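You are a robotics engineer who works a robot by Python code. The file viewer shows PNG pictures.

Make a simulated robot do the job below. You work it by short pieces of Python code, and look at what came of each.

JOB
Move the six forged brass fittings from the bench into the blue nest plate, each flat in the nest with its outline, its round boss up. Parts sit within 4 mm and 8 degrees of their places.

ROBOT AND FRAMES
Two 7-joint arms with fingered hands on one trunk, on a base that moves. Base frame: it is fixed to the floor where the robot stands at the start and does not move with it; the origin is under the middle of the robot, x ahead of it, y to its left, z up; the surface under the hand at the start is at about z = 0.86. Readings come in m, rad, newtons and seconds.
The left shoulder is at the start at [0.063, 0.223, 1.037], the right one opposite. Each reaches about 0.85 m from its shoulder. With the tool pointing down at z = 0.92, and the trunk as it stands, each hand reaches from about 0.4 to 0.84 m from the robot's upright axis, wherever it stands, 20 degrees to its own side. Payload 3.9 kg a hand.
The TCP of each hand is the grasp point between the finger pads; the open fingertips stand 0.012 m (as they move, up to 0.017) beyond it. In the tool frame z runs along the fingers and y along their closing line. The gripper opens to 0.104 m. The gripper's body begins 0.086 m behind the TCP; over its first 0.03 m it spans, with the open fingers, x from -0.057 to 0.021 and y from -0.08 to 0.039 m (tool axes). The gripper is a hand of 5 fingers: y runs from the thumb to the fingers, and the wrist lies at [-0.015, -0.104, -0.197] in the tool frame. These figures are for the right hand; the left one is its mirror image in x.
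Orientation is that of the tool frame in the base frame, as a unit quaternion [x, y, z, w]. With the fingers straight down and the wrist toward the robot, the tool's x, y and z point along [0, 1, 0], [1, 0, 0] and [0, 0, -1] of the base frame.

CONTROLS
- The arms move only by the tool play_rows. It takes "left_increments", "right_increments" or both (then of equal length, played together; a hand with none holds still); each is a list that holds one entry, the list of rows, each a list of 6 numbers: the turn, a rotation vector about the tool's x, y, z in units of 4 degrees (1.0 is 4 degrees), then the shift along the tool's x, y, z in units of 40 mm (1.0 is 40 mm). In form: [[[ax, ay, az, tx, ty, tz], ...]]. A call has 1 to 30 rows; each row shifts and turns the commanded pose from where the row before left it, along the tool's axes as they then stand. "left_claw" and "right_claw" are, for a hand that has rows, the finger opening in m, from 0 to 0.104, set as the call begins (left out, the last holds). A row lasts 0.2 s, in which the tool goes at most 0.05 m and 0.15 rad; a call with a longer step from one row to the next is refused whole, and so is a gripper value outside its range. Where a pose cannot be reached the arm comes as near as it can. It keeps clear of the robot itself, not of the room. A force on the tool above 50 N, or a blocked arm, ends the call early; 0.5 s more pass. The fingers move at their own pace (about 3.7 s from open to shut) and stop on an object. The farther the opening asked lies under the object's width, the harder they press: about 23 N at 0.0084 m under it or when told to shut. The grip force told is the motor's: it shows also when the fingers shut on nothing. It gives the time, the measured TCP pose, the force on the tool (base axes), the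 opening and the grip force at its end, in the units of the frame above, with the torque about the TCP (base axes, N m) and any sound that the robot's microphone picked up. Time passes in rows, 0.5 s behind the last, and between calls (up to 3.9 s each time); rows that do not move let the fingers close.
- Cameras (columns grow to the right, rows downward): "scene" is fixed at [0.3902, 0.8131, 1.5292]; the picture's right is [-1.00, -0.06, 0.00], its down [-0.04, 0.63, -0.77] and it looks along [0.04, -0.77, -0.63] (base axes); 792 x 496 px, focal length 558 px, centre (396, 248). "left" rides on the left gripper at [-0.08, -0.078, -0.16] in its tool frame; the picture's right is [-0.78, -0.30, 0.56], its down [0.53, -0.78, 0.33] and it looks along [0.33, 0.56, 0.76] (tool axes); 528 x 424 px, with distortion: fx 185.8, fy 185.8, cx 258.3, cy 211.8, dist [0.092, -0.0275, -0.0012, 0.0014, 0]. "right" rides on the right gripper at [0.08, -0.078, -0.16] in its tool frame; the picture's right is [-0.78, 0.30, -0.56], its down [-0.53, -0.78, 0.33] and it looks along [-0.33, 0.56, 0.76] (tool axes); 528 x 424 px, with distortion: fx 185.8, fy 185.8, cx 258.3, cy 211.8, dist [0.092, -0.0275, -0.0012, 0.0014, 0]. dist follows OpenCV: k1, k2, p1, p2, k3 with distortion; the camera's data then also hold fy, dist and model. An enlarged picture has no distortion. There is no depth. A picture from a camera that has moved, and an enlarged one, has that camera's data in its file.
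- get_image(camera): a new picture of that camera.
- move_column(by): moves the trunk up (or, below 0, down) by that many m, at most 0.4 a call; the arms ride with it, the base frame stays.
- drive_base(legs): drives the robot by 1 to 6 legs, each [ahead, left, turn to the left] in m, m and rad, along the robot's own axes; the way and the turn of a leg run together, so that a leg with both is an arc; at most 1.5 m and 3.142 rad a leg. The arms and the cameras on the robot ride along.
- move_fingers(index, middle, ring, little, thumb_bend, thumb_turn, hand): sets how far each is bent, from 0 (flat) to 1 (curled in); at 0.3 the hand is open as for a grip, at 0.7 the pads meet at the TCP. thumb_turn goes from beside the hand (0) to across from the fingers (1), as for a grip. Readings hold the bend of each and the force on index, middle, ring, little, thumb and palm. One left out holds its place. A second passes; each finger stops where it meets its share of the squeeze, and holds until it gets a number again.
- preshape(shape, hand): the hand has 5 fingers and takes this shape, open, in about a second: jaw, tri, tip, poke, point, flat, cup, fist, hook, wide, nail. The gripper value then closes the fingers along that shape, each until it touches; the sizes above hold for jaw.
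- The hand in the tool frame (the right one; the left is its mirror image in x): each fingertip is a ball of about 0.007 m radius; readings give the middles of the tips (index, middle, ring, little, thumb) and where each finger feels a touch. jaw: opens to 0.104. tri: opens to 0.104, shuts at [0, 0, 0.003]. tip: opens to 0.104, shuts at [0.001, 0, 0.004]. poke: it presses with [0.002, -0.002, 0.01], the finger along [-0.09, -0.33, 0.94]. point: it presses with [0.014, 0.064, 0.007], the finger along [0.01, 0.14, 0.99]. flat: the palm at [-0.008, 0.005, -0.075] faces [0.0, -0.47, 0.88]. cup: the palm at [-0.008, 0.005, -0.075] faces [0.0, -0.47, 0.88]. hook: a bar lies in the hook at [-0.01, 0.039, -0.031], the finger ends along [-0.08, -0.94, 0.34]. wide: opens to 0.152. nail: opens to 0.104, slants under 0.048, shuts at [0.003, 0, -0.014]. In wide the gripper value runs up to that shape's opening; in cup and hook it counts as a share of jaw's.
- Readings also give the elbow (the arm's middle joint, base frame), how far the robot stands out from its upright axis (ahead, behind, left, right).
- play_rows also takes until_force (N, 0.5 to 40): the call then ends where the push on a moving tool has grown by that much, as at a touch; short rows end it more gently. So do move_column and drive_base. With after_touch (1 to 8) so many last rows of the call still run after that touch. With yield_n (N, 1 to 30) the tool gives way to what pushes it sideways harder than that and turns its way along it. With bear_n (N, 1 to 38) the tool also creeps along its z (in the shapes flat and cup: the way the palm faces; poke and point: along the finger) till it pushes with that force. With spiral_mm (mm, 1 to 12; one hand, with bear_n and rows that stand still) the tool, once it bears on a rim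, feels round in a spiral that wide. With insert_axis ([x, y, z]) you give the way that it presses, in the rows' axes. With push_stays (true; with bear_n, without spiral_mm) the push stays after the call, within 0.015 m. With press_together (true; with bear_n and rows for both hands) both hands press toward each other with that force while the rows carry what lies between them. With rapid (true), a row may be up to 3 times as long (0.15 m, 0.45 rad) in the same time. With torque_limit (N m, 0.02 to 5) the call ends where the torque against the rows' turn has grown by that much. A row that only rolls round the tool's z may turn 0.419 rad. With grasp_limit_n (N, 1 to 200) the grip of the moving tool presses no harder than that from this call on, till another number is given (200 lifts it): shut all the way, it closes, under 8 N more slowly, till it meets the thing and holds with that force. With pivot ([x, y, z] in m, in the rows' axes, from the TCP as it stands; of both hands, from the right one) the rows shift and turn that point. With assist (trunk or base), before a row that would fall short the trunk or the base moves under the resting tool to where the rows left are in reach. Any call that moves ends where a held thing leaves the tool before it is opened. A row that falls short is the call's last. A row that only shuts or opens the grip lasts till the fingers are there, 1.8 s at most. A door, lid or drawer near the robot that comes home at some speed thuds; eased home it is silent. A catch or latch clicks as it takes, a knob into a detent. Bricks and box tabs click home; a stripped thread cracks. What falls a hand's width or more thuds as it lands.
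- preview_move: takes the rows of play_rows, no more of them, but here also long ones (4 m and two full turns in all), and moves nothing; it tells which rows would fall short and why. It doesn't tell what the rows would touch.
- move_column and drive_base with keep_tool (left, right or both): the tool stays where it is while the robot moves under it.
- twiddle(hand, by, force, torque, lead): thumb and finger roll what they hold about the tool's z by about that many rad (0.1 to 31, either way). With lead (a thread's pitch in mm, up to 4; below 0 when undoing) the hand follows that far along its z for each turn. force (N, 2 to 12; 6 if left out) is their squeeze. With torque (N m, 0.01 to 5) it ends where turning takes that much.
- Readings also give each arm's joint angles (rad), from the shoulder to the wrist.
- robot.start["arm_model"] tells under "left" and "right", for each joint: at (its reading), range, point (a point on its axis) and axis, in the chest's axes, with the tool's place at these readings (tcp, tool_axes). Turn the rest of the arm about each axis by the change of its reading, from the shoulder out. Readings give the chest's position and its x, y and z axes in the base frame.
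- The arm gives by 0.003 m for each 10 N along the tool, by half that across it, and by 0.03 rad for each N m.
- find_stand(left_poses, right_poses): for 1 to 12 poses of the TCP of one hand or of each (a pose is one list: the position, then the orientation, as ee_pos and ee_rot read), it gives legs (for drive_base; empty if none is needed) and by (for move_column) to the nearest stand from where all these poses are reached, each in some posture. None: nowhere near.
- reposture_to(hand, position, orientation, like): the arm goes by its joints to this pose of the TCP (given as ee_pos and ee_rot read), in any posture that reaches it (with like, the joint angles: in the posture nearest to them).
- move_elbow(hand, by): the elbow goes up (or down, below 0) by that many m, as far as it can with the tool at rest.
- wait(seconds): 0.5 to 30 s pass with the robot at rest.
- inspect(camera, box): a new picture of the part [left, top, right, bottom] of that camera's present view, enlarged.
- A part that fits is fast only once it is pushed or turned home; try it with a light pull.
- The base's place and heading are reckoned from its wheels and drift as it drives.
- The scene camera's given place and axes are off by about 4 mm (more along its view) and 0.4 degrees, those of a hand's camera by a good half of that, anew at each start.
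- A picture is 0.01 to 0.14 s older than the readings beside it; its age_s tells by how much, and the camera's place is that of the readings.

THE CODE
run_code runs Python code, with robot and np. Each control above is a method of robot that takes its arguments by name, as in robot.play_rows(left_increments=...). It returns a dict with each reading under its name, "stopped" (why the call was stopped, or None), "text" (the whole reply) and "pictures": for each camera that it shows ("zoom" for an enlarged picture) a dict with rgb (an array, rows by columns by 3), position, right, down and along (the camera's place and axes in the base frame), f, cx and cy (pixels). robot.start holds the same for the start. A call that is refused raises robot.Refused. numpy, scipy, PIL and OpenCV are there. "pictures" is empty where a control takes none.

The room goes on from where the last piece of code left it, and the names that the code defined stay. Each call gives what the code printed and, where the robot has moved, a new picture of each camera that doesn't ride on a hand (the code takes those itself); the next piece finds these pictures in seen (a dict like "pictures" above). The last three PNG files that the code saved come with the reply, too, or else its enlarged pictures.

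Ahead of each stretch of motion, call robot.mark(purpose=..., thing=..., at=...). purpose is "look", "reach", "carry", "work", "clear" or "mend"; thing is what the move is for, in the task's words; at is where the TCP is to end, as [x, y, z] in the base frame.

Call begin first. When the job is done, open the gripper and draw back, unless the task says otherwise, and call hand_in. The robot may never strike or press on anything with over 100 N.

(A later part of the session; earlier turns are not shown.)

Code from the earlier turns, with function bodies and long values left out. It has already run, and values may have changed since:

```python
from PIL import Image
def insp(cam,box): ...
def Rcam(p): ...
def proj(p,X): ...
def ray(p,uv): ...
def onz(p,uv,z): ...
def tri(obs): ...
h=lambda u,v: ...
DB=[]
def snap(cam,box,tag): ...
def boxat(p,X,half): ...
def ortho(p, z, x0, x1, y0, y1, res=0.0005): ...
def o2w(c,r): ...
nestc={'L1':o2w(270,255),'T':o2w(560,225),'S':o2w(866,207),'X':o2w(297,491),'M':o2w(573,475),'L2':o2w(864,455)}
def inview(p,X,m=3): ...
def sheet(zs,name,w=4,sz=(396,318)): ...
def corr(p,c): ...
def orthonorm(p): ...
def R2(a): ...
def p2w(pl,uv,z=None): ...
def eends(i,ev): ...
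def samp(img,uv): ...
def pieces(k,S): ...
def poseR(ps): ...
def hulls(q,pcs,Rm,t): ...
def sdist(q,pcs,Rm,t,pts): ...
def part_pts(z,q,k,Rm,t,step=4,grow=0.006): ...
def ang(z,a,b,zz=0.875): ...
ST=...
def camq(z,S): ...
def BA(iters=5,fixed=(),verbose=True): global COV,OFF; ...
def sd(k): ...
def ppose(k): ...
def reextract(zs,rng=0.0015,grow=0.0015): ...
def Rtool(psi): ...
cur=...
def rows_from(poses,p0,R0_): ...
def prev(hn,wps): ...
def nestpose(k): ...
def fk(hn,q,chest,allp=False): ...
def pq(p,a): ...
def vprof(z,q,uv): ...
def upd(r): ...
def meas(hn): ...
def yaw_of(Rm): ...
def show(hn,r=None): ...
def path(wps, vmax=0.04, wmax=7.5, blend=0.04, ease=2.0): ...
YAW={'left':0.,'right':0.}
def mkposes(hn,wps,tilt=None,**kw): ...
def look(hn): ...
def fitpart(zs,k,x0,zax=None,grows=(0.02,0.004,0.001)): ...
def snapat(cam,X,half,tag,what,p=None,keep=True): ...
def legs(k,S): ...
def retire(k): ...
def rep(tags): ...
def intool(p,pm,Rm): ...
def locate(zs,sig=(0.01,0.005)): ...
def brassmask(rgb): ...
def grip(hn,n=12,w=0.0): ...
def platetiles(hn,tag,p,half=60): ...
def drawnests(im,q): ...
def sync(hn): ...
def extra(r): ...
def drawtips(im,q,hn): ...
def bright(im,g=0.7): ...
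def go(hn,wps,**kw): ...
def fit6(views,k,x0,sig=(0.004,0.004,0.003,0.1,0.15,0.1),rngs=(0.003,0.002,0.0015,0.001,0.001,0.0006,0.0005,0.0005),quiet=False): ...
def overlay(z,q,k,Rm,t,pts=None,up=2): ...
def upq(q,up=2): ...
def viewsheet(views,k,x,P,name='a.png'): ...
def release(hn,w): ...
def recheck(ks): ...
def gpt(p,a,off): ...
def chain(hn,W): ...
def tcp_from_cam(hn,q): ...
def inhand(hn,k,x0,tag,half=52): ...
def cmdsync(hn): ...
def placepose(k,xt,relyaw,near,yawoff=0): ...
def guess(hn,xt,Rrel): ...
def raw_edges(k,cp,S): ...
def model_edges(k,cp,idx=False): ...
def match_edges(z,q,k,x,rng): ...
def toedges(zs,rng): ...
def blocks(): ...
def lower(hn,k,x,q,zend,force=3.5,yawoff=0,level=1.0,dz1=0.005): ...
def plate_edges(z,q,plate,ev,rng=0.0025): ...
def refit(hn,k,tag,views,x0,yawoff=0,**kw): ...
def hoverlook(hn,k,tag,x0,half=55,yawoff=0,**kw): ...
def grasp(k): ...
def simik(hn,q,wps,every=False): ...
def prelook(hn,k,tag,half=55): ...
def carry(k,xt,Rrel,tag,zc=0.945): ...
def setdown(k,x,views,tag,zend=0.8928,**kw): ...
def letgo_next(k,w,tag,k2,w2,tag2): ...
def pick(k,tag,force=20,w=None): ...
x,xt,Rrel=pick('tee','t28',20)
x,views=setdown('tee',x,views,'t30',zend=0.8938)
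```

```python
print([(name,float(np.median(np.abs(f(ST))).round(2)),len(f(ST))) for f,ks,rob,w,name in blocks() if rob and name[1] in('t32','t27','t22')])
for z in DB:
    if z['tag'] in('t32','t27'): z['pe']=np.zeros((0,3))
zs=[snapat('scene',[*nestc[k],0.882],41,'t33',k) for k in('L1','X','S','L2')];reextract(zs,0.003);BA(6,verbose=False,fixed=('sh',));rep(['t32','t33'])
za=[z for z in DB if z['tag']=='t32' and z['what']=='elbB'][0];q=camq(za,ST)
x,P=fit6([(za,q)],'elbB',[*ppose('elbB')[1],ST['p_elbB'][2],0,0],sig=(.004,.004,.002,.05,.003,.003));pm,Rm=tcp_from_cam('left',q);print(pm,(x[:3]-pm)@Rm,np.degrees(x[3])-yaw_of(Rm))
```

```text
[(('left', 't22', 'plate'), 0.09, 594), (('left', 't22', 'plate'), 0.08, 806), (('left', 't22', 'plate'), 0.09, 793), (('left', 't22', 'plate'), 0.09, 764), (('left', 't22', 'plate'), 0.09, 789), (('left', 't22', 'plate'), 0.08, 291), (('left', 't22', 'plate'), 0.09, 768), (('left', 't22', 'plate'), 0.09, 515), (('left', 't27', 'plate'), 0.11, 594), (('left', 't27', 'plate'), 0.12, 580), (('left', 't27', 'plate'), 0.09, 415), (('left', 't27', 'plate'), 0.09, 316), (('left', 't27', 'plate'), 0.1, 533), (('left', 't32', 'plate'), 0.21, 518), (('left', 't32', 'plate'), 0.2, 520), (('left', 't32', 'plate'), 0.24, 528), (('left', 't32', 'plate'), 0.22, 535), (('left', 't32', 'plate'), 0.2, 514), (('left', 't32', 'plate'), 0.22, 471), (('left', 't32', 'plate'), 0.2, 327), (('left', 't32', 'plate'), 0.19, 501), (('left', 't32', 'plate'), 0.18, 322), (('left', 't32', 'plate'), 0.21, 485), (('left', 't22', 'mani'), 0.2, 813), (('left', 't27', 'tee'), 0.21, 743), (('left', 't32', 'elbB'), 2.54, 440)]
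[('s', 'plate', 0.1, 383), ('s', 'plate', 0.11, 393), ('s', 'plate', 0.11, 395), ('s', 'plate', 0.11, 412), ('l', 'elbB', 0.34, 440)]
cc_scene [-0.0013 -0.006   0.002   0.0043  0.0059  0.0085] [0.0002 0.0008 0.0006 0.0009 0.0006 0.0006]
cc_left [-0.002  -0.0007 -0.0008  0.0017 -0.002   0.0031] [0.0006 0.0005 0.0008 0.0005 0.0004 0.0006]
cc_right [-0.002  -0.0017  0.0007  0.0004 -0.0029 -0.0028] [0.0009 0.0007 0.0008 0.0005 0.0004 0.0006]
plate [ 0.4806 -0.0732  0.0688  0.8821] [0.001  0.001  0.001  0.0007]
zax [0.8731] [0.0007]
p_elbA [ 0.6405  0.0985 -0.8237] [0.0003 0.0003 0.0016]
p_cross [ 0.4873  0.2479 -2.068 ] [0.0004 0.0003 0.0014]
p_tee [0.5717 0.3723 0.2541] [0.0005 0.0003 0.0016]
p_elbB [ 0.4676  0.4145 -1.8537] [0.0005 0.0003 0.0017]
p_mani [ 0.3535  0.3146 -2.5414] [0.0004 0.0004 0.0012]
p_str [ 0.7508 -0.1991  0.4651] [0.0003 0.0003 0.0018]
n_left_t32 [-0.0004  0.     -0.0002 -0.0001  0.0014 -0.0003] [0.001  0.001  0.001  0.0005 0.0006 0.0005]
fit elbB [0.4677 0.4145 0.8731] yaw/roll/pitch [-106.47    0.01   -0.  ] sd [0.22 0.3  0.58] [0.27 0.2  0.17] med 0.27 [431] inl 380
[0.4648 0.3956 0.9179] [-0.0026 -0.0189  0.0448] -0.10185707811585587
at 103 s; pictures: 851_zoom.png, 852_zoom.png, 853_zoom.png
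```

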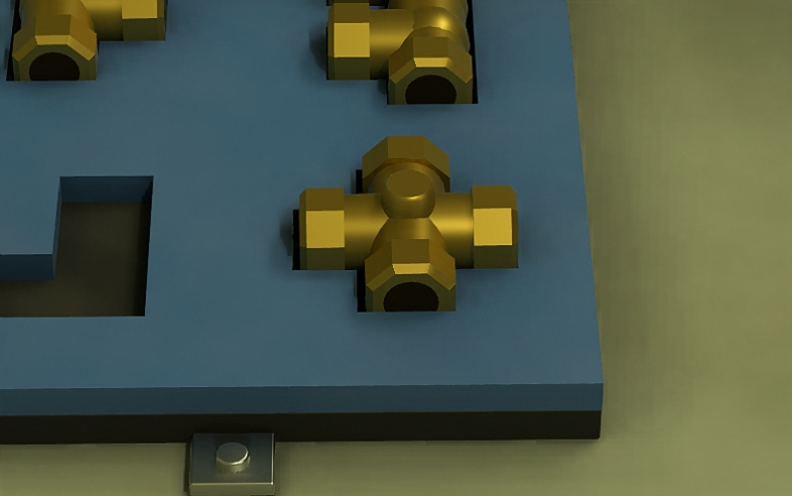

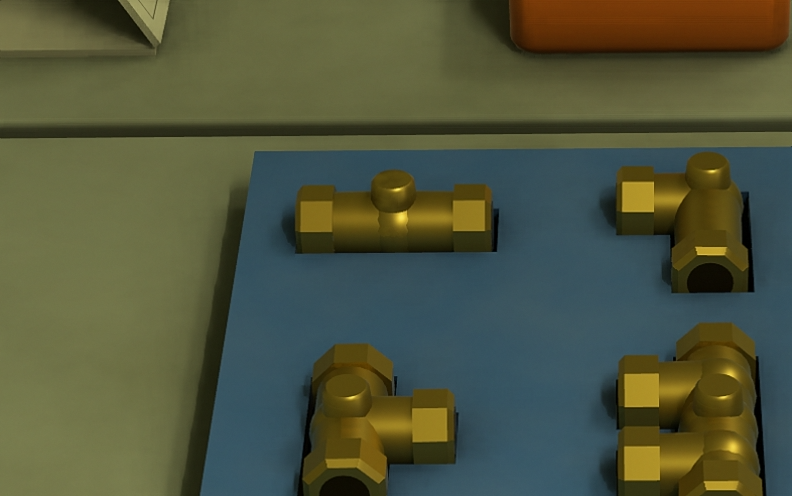

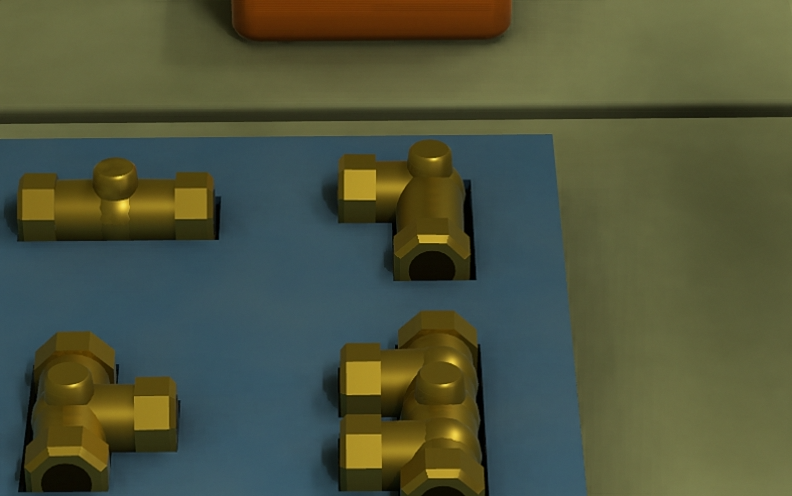

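```python
x,xt,Rrel=pick('elbB','t34',20)
```

```text
t 105.0 stopped None | pos [0.4644 0.3975 0.8789] yaw -106.32 zax [-0.0023 -0.0017 -1.    ] | cmd [0.4643 0.3962 0.8781] -106.21
  F [0.3, 0.1, 0.0] T [-0.01, 0.01, 0.04] w 0.0799 grip 0.0 [0.1, 0.1, 0.0, 0.1, 0.0, 0.0]
  tips [[-0.0089, 0.0455, 0.0032], [0.008, 0.0461, 0.0045], [0.0251, -0.0075, -0.0553], [0.0358, -0.0081, -0.0622], [0.0002, -0.0479, 0.0034]] 
  q [1.656, 1.173, -1.29, 1.339, 2.145, -1.787, -1.573] elbow [0.2075, 0.5148, 1.0277] chest [0.0254, 0.0004, 1.0424] [0.0018, -0.0031, -0.0]
   ["left joints allow a turn about the tool's z of: [1.571, -4.363]"]
t 106.8 stopped None | pos [0.4644 0.3976 0.8789] yaw -106.33 zax [-0.002   0.0003 -1.    ] | cmd [0.4643 0.3962 0.8781] -106.21
  F [0.7, -0.3, -0.6] T [0.03, 0.03, 0.01] w 0.0534 grip 19.8 [9.6, 9.5, 0.0, 0.1, 18.9, 0.0]
  tips [[-0.0084, 0.0342, 0.004], [0.0089, 0.0339, 0.0034], [0.0247, -0.0073, -0.0609], [0.0355, -0.008, -0.0672], [0.0002, -0.0363, 0.0031]] 
  q [1.656, 1.173, -1.29, 1.34, 2.143, -1.787, -1.571] elbow [0.2075, 0.5148, 1.0277] chest [0.0254, 0.0004, 1.0424] [0.0018, -0.0031, -0.0]
   ['left_touch: [[-0.0092, 0.03, 0.0046], [0.0092, 0.03, 0.0044], -, -, [0.0009, -0.0338, 0.0042]]', "left joints allow a turn about the tool's z of: [1.571, -4.363]"]
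fit elbB [0.4675 0.4142 0.8731] yaw/roll/pitch [-106.28    0.17   -0.37] sd [0.29 0.43 0.72] [0.4  0.71 0.63] med 0.33 [354] inl 303
tcp by camera [0.4646 0.3952 0.8786] part in tool [-0.0026 -0.0191  0.0056] rel yaw 0.12710005516274236
at 107 s; pictures: scene, a.png
```

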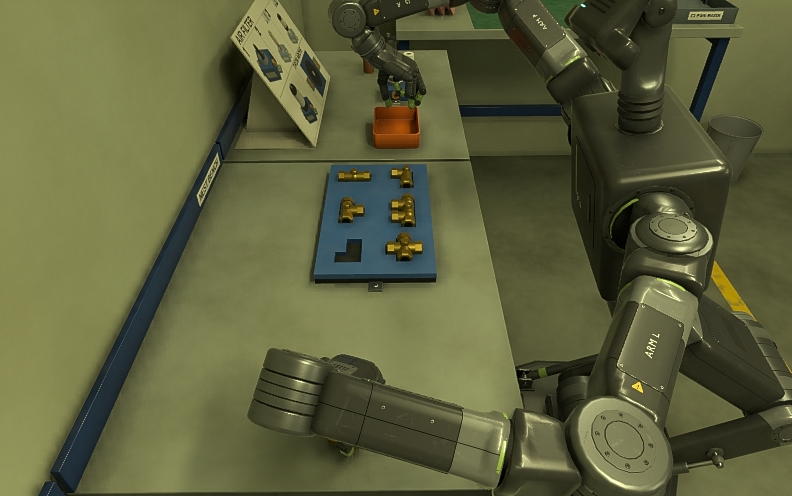

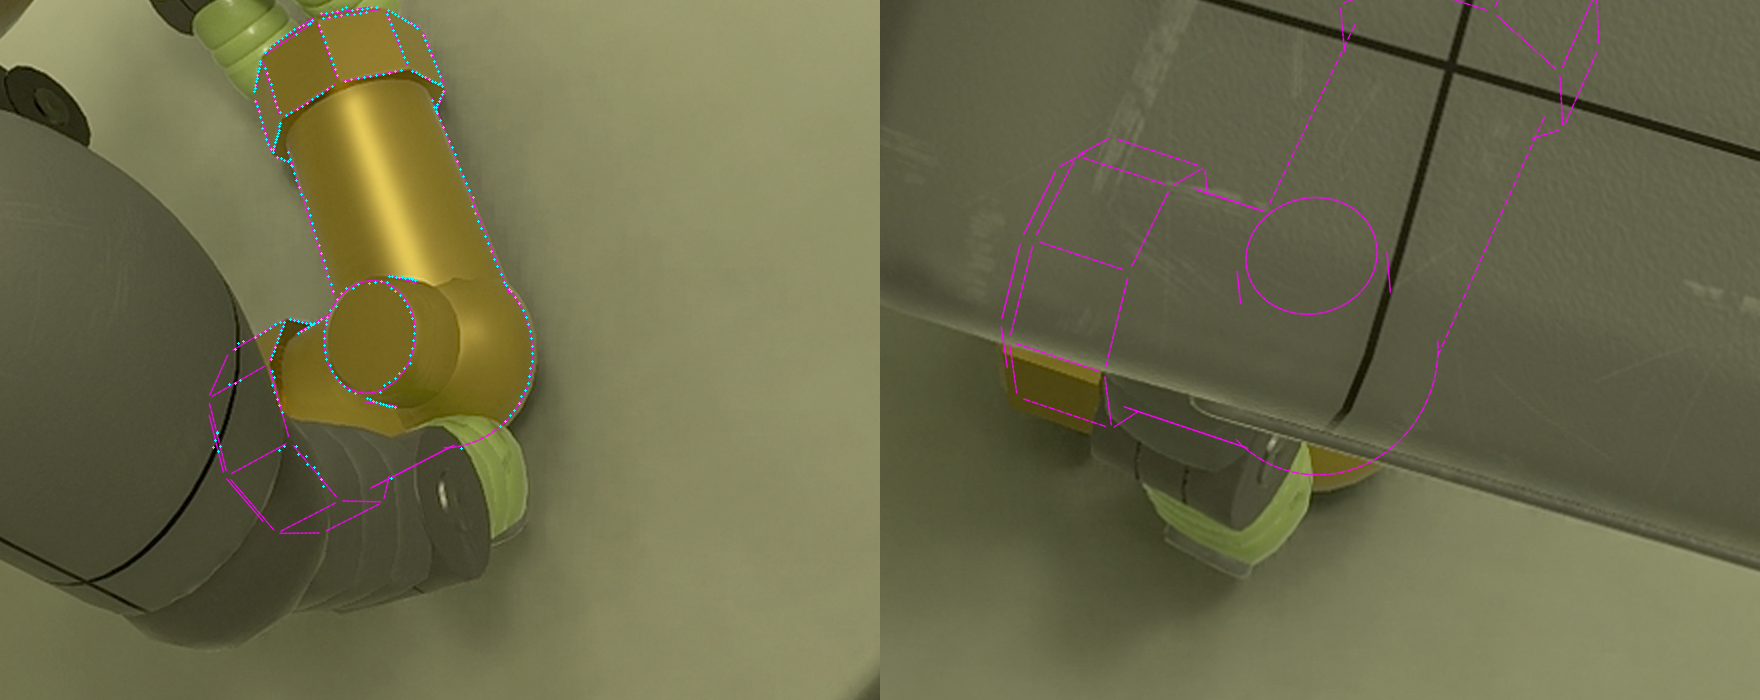

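```python
x,views=carry('elbB',xt,Rrel,'t35',0.938)
```

```text
t 111.9 stopped None | pos [0.5136 0.0445 0.9087] yaw -86.45 zax [-0.0001  0.002  -1.    ] | cmd [0.5149 0.0449 0.9086] -86.19
  F [-0.4, 0.5, -3.8] T [0.0, -0.01, 0.01] w 0.0534 grip 19.3 [9.6, 9.4, 0.0, 0.0, 19.0, 0.0]
  tips [[-0.0084, 0.0342, 0.004], [0.0089, 0.0339, 0.0034], [0.0243, -0.0037, -0.0656], [0.037, -0.006, -0.0702], [0.0002, -0.0363, 0.0031]] 
  q [1.799, 0.597, -1.407, 1.599, 1.923, -1.19, -0.532] elbow [0.3465, 0.3892, 1.0532] chest [0.0275, -0.0017, 1.0436] [0.0018, -0.0031, -0.0]
   ['left_touch: [[-0.0086, 0.0297, 0.0041], [0.0081, 0.0298, 0.0034], -, -, [-0.0008, -0.0333, 0.0043]]', "left joints allow a turn about the tool's z of: [2.269, -3.84]"]
[('l', 0.14, 94), ('l', 0.12, 138), ('l', 0.11, 197), ('l', 0.15, 155), ('l', 0.2, 289), ('l', 0.15, 286), ('l', 0.38, 45), ('l', 0.1, 154), ('l', 0.21, 202), ('l', 0.17, 62), ('l', 0.18, 91), ('s', 0.1, 178)] plate [ 0.4805 -0.0732  0.0687  0.8821] n [-0.0004 -0.0011  0.0008 -0.0008  0.0021  0.0002]
fit elbB [0.5118 0.0643 0.9029] yaw/roll/pitch [-86.28   0.44  -1.  ] sd [0.46 0.39 0.84] [0.38 0.58 0.62] med 0.21 [333] inl 289
  hand only: error mm [ 0.93  0.54 20.84] deg -0.22
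fit elbB [0.512  0.0642 0.9027] yaw/roll/pitch [-86.39   0.4   -0.97] sd [0.14 0.21 0.3 ] [0.26 0.5  0.42] med 0.22 [334, 188] inl 443
  both: error mm [ 1.11  0.42 20.65] deg -0.33
tcp by camera [0.5158 0.0448 0.9089] part in tool [-0.0026 -0.0195  0.0062]
at 112 s; pictures: scene, a.png
```

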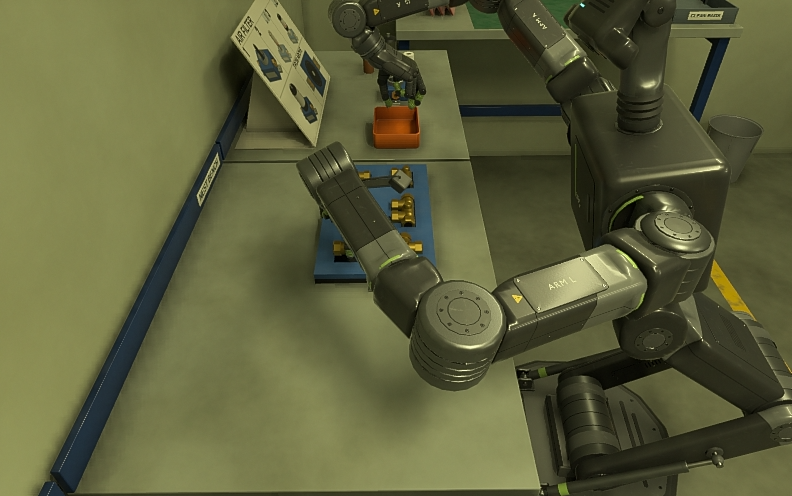

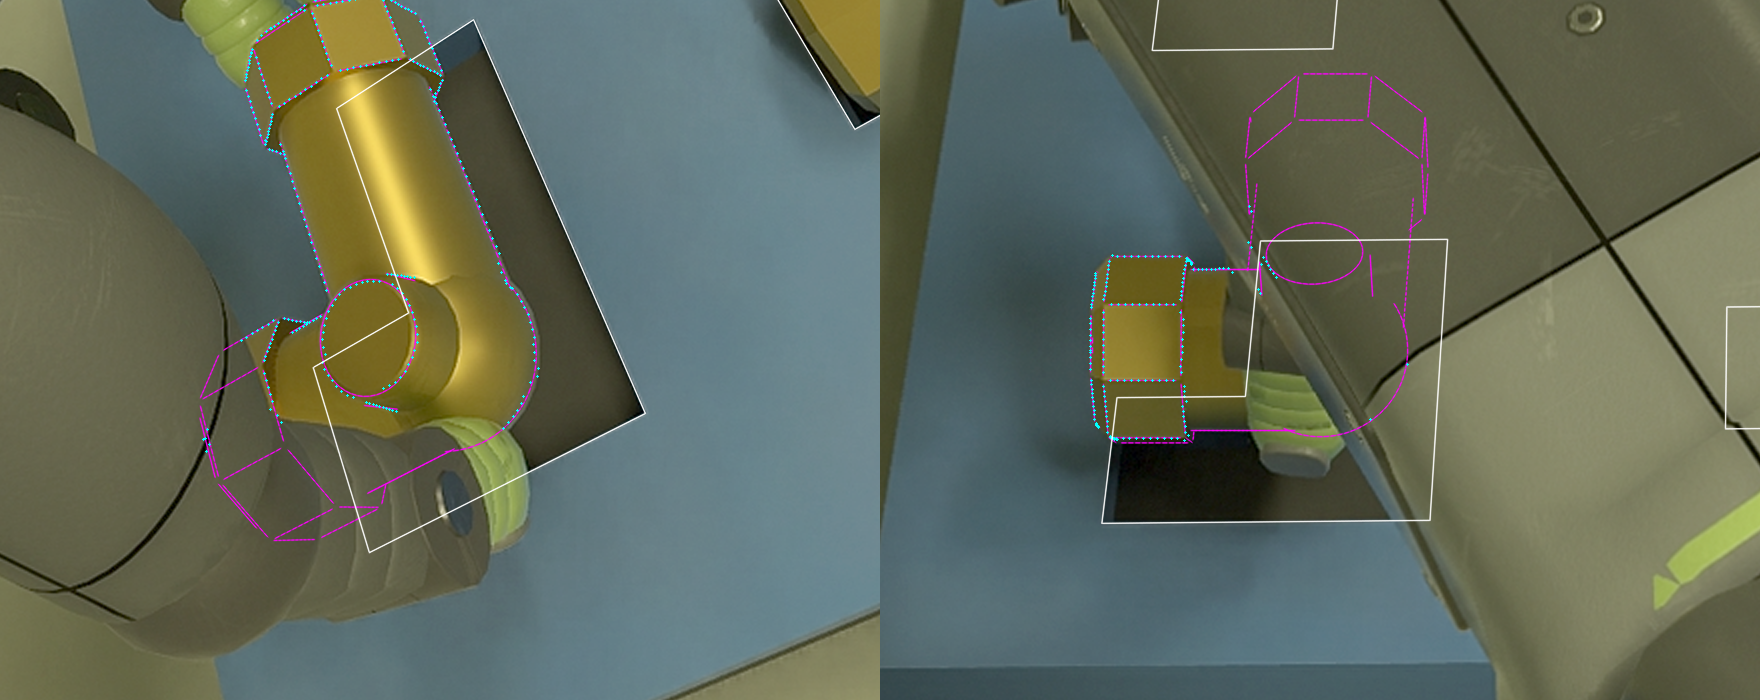

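```python
x,views=setdown('elbB',x,views,'t36',zend=0.8938,level=0.5)
```

```text
shift [-0.9796 -0.4533] yaw 0.3233482757188 tilt [ 0.4874 -0.1995 -0.0008]
cmd offset [-0.0002 -0.      0.0004] [ 0.     -0.0002  0.0001] res 0.0031
t 113.4 stopped None | pos [0.5131 0.044  0.8947] yaw -85.99 zax [-0.0023  0.0099 -0.9999] | cmd [0.5137 0.0444 0.8942] -85.86
  F [0.3, 1.4, -2.4] T [-0.07, -0.03, 0.0] w 0.0534 grip 19.8 [9.5, 10.4, 0.1, 0.0, 19.2, 0.0]
  tips [[-0.0084, 0.0342, 0.004], [0.0089, 0.0339, 0.0034], [0.0243, -0.0037, -0.0656], [0.037, -0.006, -0.0702], [0.0002, -0.0363, 0.0031]] 
  q [1.777, 0.599, -1.419, 1.613, 1.897, -1.171, -0.52] elbow [0.3444, 0.392, 1.0424] chest [0.0275, -0.0017, 1.0436] [0.0018, -0.0031, -0.0]
   ['left_touch: [[-0.0086, 0.0299, 0.0034], [0.0089, 0.0299, 0.0042], -, -, [-0.0009, -0.0333, 0.0046]]', "left joints allow a turn about the tool's z of: [2.269, -3.84]"]
[('l', 0.1, 80), ('l', 0.06, 160), ('l', 0.06, 234), ('l', 0.09, 137), ('l', 0.06, 274), ('l', 0.06, 308), ('l', 1.13, 48), ('l', 0.06, 183), ('l', 0.04, 233), ('l', 0.23, 57), ('l', 0.1, 91), ('s', 0.09, 140)] plate [ 0.4804 -0.0732  0.0688  0.8821] n [-0.0008  0.0007  0.      0.      0.0016  0.0006]
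fit elbB [0.5102 0.0642 0.8891] yaw/roll/pitch [-85.73   0.18  -0.52] sd [0.46 0.36 0.82] [0.4  0.58 0.64] med 0.19 [335] inl 292
  hand only: error mm [-0.56  0.44  6.97] deg 0.33
fit elbB [0.5105 0.064  0.8885] yaw/roll/pitch [-85.76   0.05  -0.68] sd [0.13 0.2  0.28] [0.25 0.45 0.4 ] med 0.21 [329, 180] inl 445
  both: error mm [-0.28  0.18  6.41] deg 0.3
tcp by camera [0.5144 0.0446 0.8949] part in tool [-0.0025 -0.0195  0.0067]
at 113 s; pictures: scene, a.png
```

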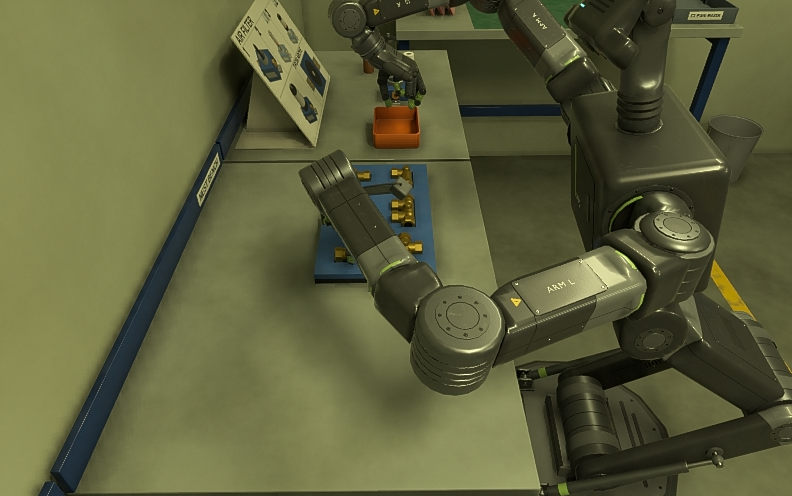

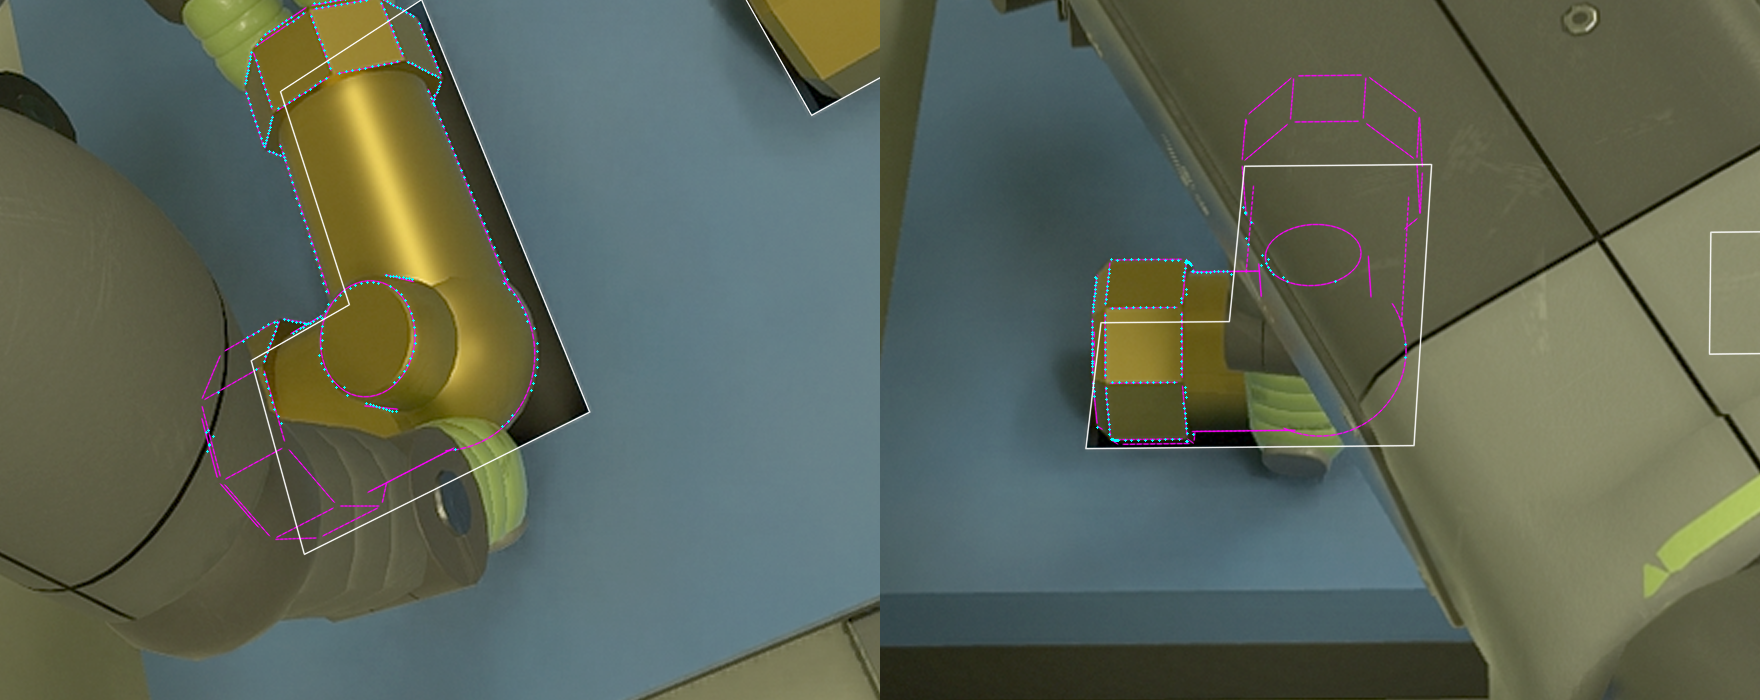

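```python
if letgo_next('elbB',0.071,'t37',None,None,None):
    c=cur['left'][0];end=[0.52,0.36,0.98,YAW['left']]
    robot.mark(purpose='clear',thing='nest plate',at=end[:3])
    r=go('left',[[c[0],c[1],0.955,YAW['left']],end],vmax=0.034,blend=0.03)
    p=look('left');ims=[]
    for k in('str','elbA','tee','mani','elbB','cross'):
        n,a=nestpose(k);zb=snapat('scene',n,41,'t38',k,keep=False);q=camq(zb,ST)
        x,P=fit6([(zb,q)],k,[n[0],n[1],0.885,a,0,0],quiet=True)
        print(k,'offset mm',((x[:3]-n)*1000).round(1),'yaw',np.degrees(x[3]-a).round(1),'tilt',np.degrees(x[4:]).round(1),'pts',len(P[0]))
    zz=insp('scene',[290,150,470,300]);Image.fromarray(zz['rgb']).resize((1188,744)).save('a.png')
```

```text
t 115.0 stopped None | pos [0.5129 0.0443 0.8948] yaw -85.99 zax [-0.0023  0.0099 -0.9999] | cmd [0.5137 0.0444 0.8942] -85.86
  F [-0.7, -0.1, -0.1] T [-0.05, -0.03, -0.01] w 0.0738 grip 0.0 [0.0, 0.6, 0.0, 0.0, 0.0, 0.0]
  tips [[-0.0095, 0.0421, 0.0043], [0.0093, 0.0449, 0.0042], [0.0246, -0.0076, -0.0557], [0.0366, -0.0072, -0.0644], [-0.0003, -0.0444, 0.0036]] 
  q [1.777, 0.599, -1.417, 1.613, 1.897, -1.171, -0.522] elbow [0.3444, 0.392, 1.0424] chest [0.0271, -0.0018, 1.0436] [0.0018, -0.0031, -0.0]
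   ['left_touch: [-, [0.0128, 0.0463, 0.0123], -, -, -]', "left joints allow a turn about the tool's z of: [2.269, -3.84]"]
[('l', 0.09, 80), ('l', 0.07, 146), ('l', 0.05, 241), ('l', 0.09, 132), ('l', 0.06, 274), ('l', 0.04, 344), ('l', 0.37, 51), ('l', 0.05, 186), ('l', 0.05, 253), ('l', 0.22, 57), ('l', 0.09, 92), ('s', 0.09, 141)] plate [ 0.4803 -0.0732  0.0688  0.8821] n [-0.0007  0.0001 -0.0001  0.0002  0.0014  0.0008]
fit elbB [0.51   0.0646 0.885 ] yaw/roll/pitch [-85.83   0.97  -0.73] sd [0.43 0.34 0.79] [0.37 0.59 0.57] med 0.21 [351] inl 292
  hand only: error mm [-0.7   0.81  2.9 ] deg 0.23
fit elbB [0.5102 0.0644 0.8846] yaw/roll/pitch [-85.83   1.09  -0.77] sd [0.14 0.18 0.3 ] [0.24 0.47 0.38] med 0.21 [354, 162] inl 430
  both: error mm [-0.5   0.63  2.52] deg 0.23
tcp by camera [0.5141 0.0447 0.8949] part in tool [-0.0025 -0.0198  0.0105]
t 118.8 stopped None | pos [0.5196 0.3586 0.9792] yaw -85.99 zax [-0.0023  0.0099 -0.9999] | cmd [0.52 0.36 0.98] -85.86
  F [0.6, -0.4, 0.6] T [0.0, -0.02, -0.05] w 0.0727 grip 0.0 [0.0, 0.1, 0.1, 0.0, 0.0, 0.0]
  tips [[-0.009, 0.0429, 0.0039], [0.0095, 0.0435, 0.0042], [0.0246, -0.0076, -0.0557], [0.0361, -0.0085, -0.0615], [-0.0002, -0.0432, 0.0033]] 
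  q [1.894, 1.03, -1.295, 1.22, 2.121, -1.738, -1.136] elbow [0.2455, 0.4953, 1.0665] chest [0.026, 0.0014, 1.0421] [0.0018, -0.0031, -0.0]
   ["left joints allow a turn about the tool's z of: [0.524, -4.014]"]
str offset mm [0.7 0.8 3. ] yaw -0.1 tilt [ 0.1 -0.1] pts 381
elbA offset mm [0.6 8.5 7.9] yaw 0.0 tilt [-0.9 -0.9] pts 487
tee offset mm [-0.8  0.8  2.9] yaw 0.8 tilt [-0.2 -0. ] pts 571
mani offset mm [0.4 0.6 3. ] yaw -0.2 tilt [0. 0.] pts 801
elbB offset mm [-0.4  0.3  2.2] yaw 0.2 tilt [ 1.3 -0.8] pts 375
cross offset mm [-1.1  1.8  3.8] yaw 0.5 tilt [0.  0.1] pts 685
at 119 s; pictures: scene, a.png
```

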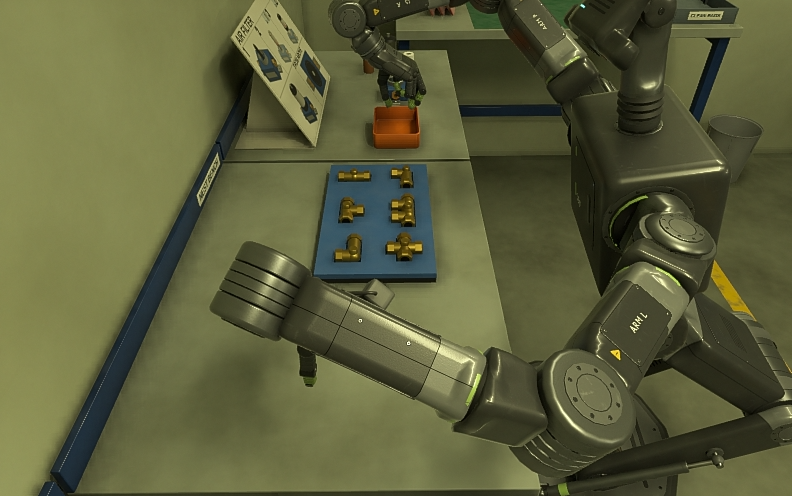

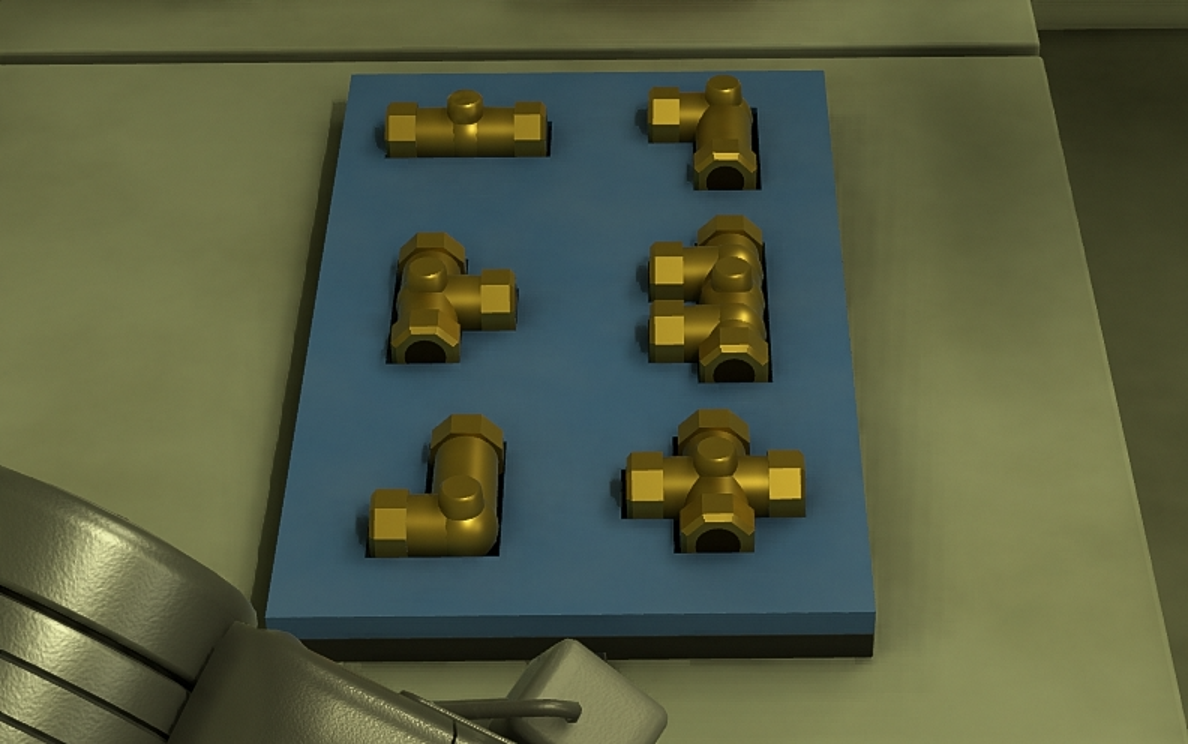

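```python
pr=look('right');pl=look('left');Image.fromarray(pr['rgb']).resize((1056,848)).save('b.png')
zs=platetiles('right','t39',pr,45)+platetiles('left','t39',pl,36)
for z in zs: DB.pop()
CQ={}
for hn in('right','left'):
    zz=[z for z in zs if z['cam']==hn];c=np.zeros(6)
    for rg in(0.005,0.002):
        for z in zz: z['pe']=plate_edges(z,corr(corr(z,ST['cc_'+hn]),c),ST['plate'],ST['ev'],rg)
        c,m=locate([z for z in zz if len(z['pe'])>5],sig=(0.003,0.003))
    ST['n_%s_t39'%hn]=c;print(hn,c,m)
for k in('elbA','elbB','cross'):
    n,a=nestpose(k);vs=[snapat('scene',n,41,'t39',k,keep=False)]+[snapat(hn,n,36,'t39',k,p,keep=False) for hn,p in(('right',pr),('left',pl)) if inview(p,n,5)]
    vs=[(z,camq(z,ST)) for z in vs];x,P=fit6(vs,k,[n[0],n[1],0.885,a,0,0],quiet=True)
    print(k,'offset mm',((x[:3]-n)*1000).round(1),'yaw',np.degrees(x[3]-a).round(1),'tilt',np.degrees(x[4:]).round(1),'pts',[len(p) for p in P])
    if k=='elbA': viewsheet(vs[:2],k,x,P[:2])
```

```text
right [ 0.003  -0.0006 -0.001   0.0005 -0.0009 -0.0018] 0.3594736304695853
left [ 0.0002  0.0022  0.0007 -0.0002  0.0008 -0.0009] 0.3696117246828213
elbA offset mm [ 1.1 -0.2  2.8] yaw 0.3 tilt [-0.8 -0.5] pts [480, 347, 475]
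elbB offset mm [-0.4  0.3  2.2] yaw 0.2 tilt [ 1.3 -0.8] pts [379, 380]
cross offset mm [-1.1  0.9  3.1] yaw 0.5 tilt [-0.  0.] pts [681, 33, 654]
at 119 s; pictures: b.png, a.png
```

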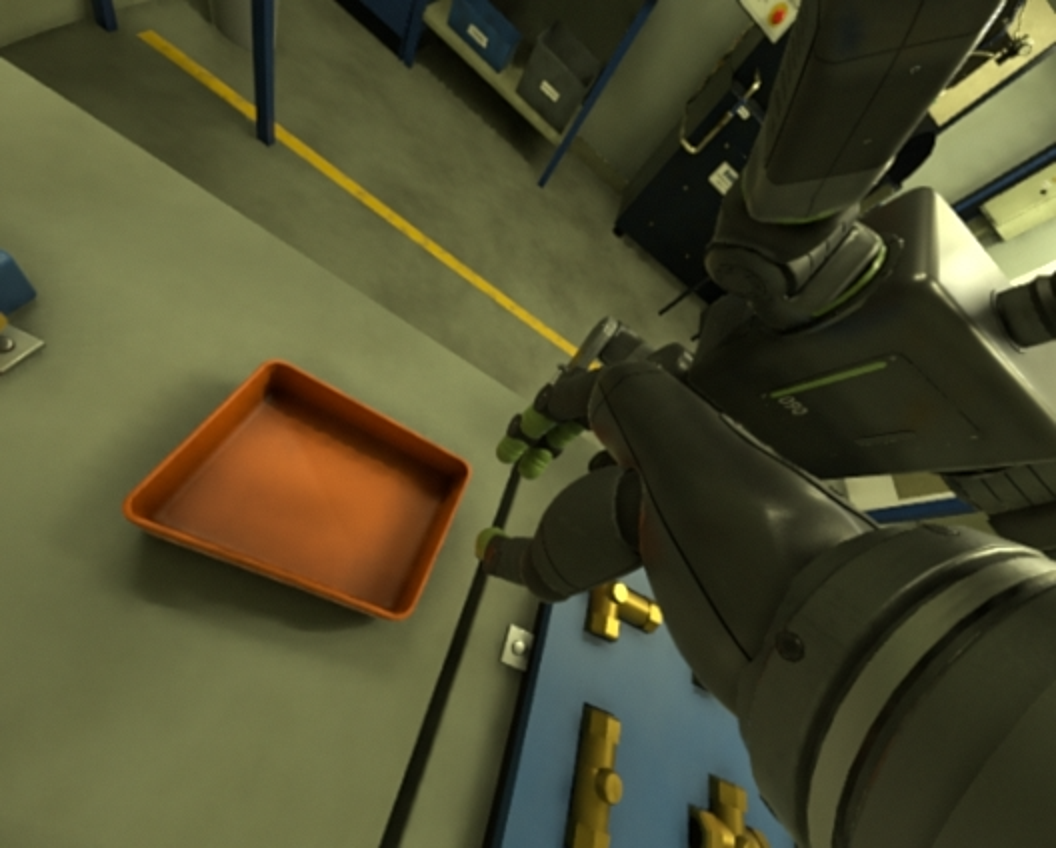

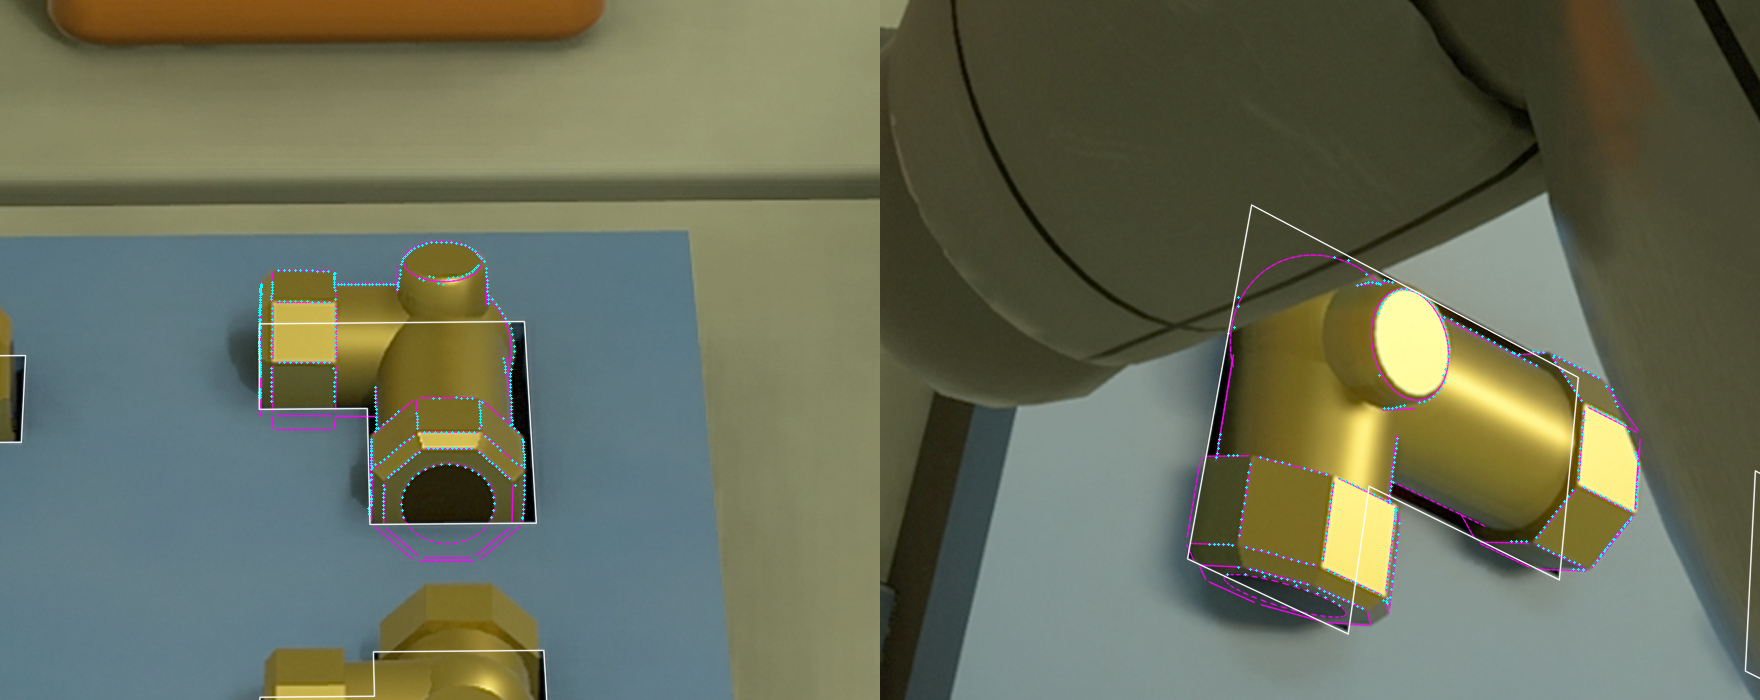

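Request:
hand_in()

```text
Handed in.
```

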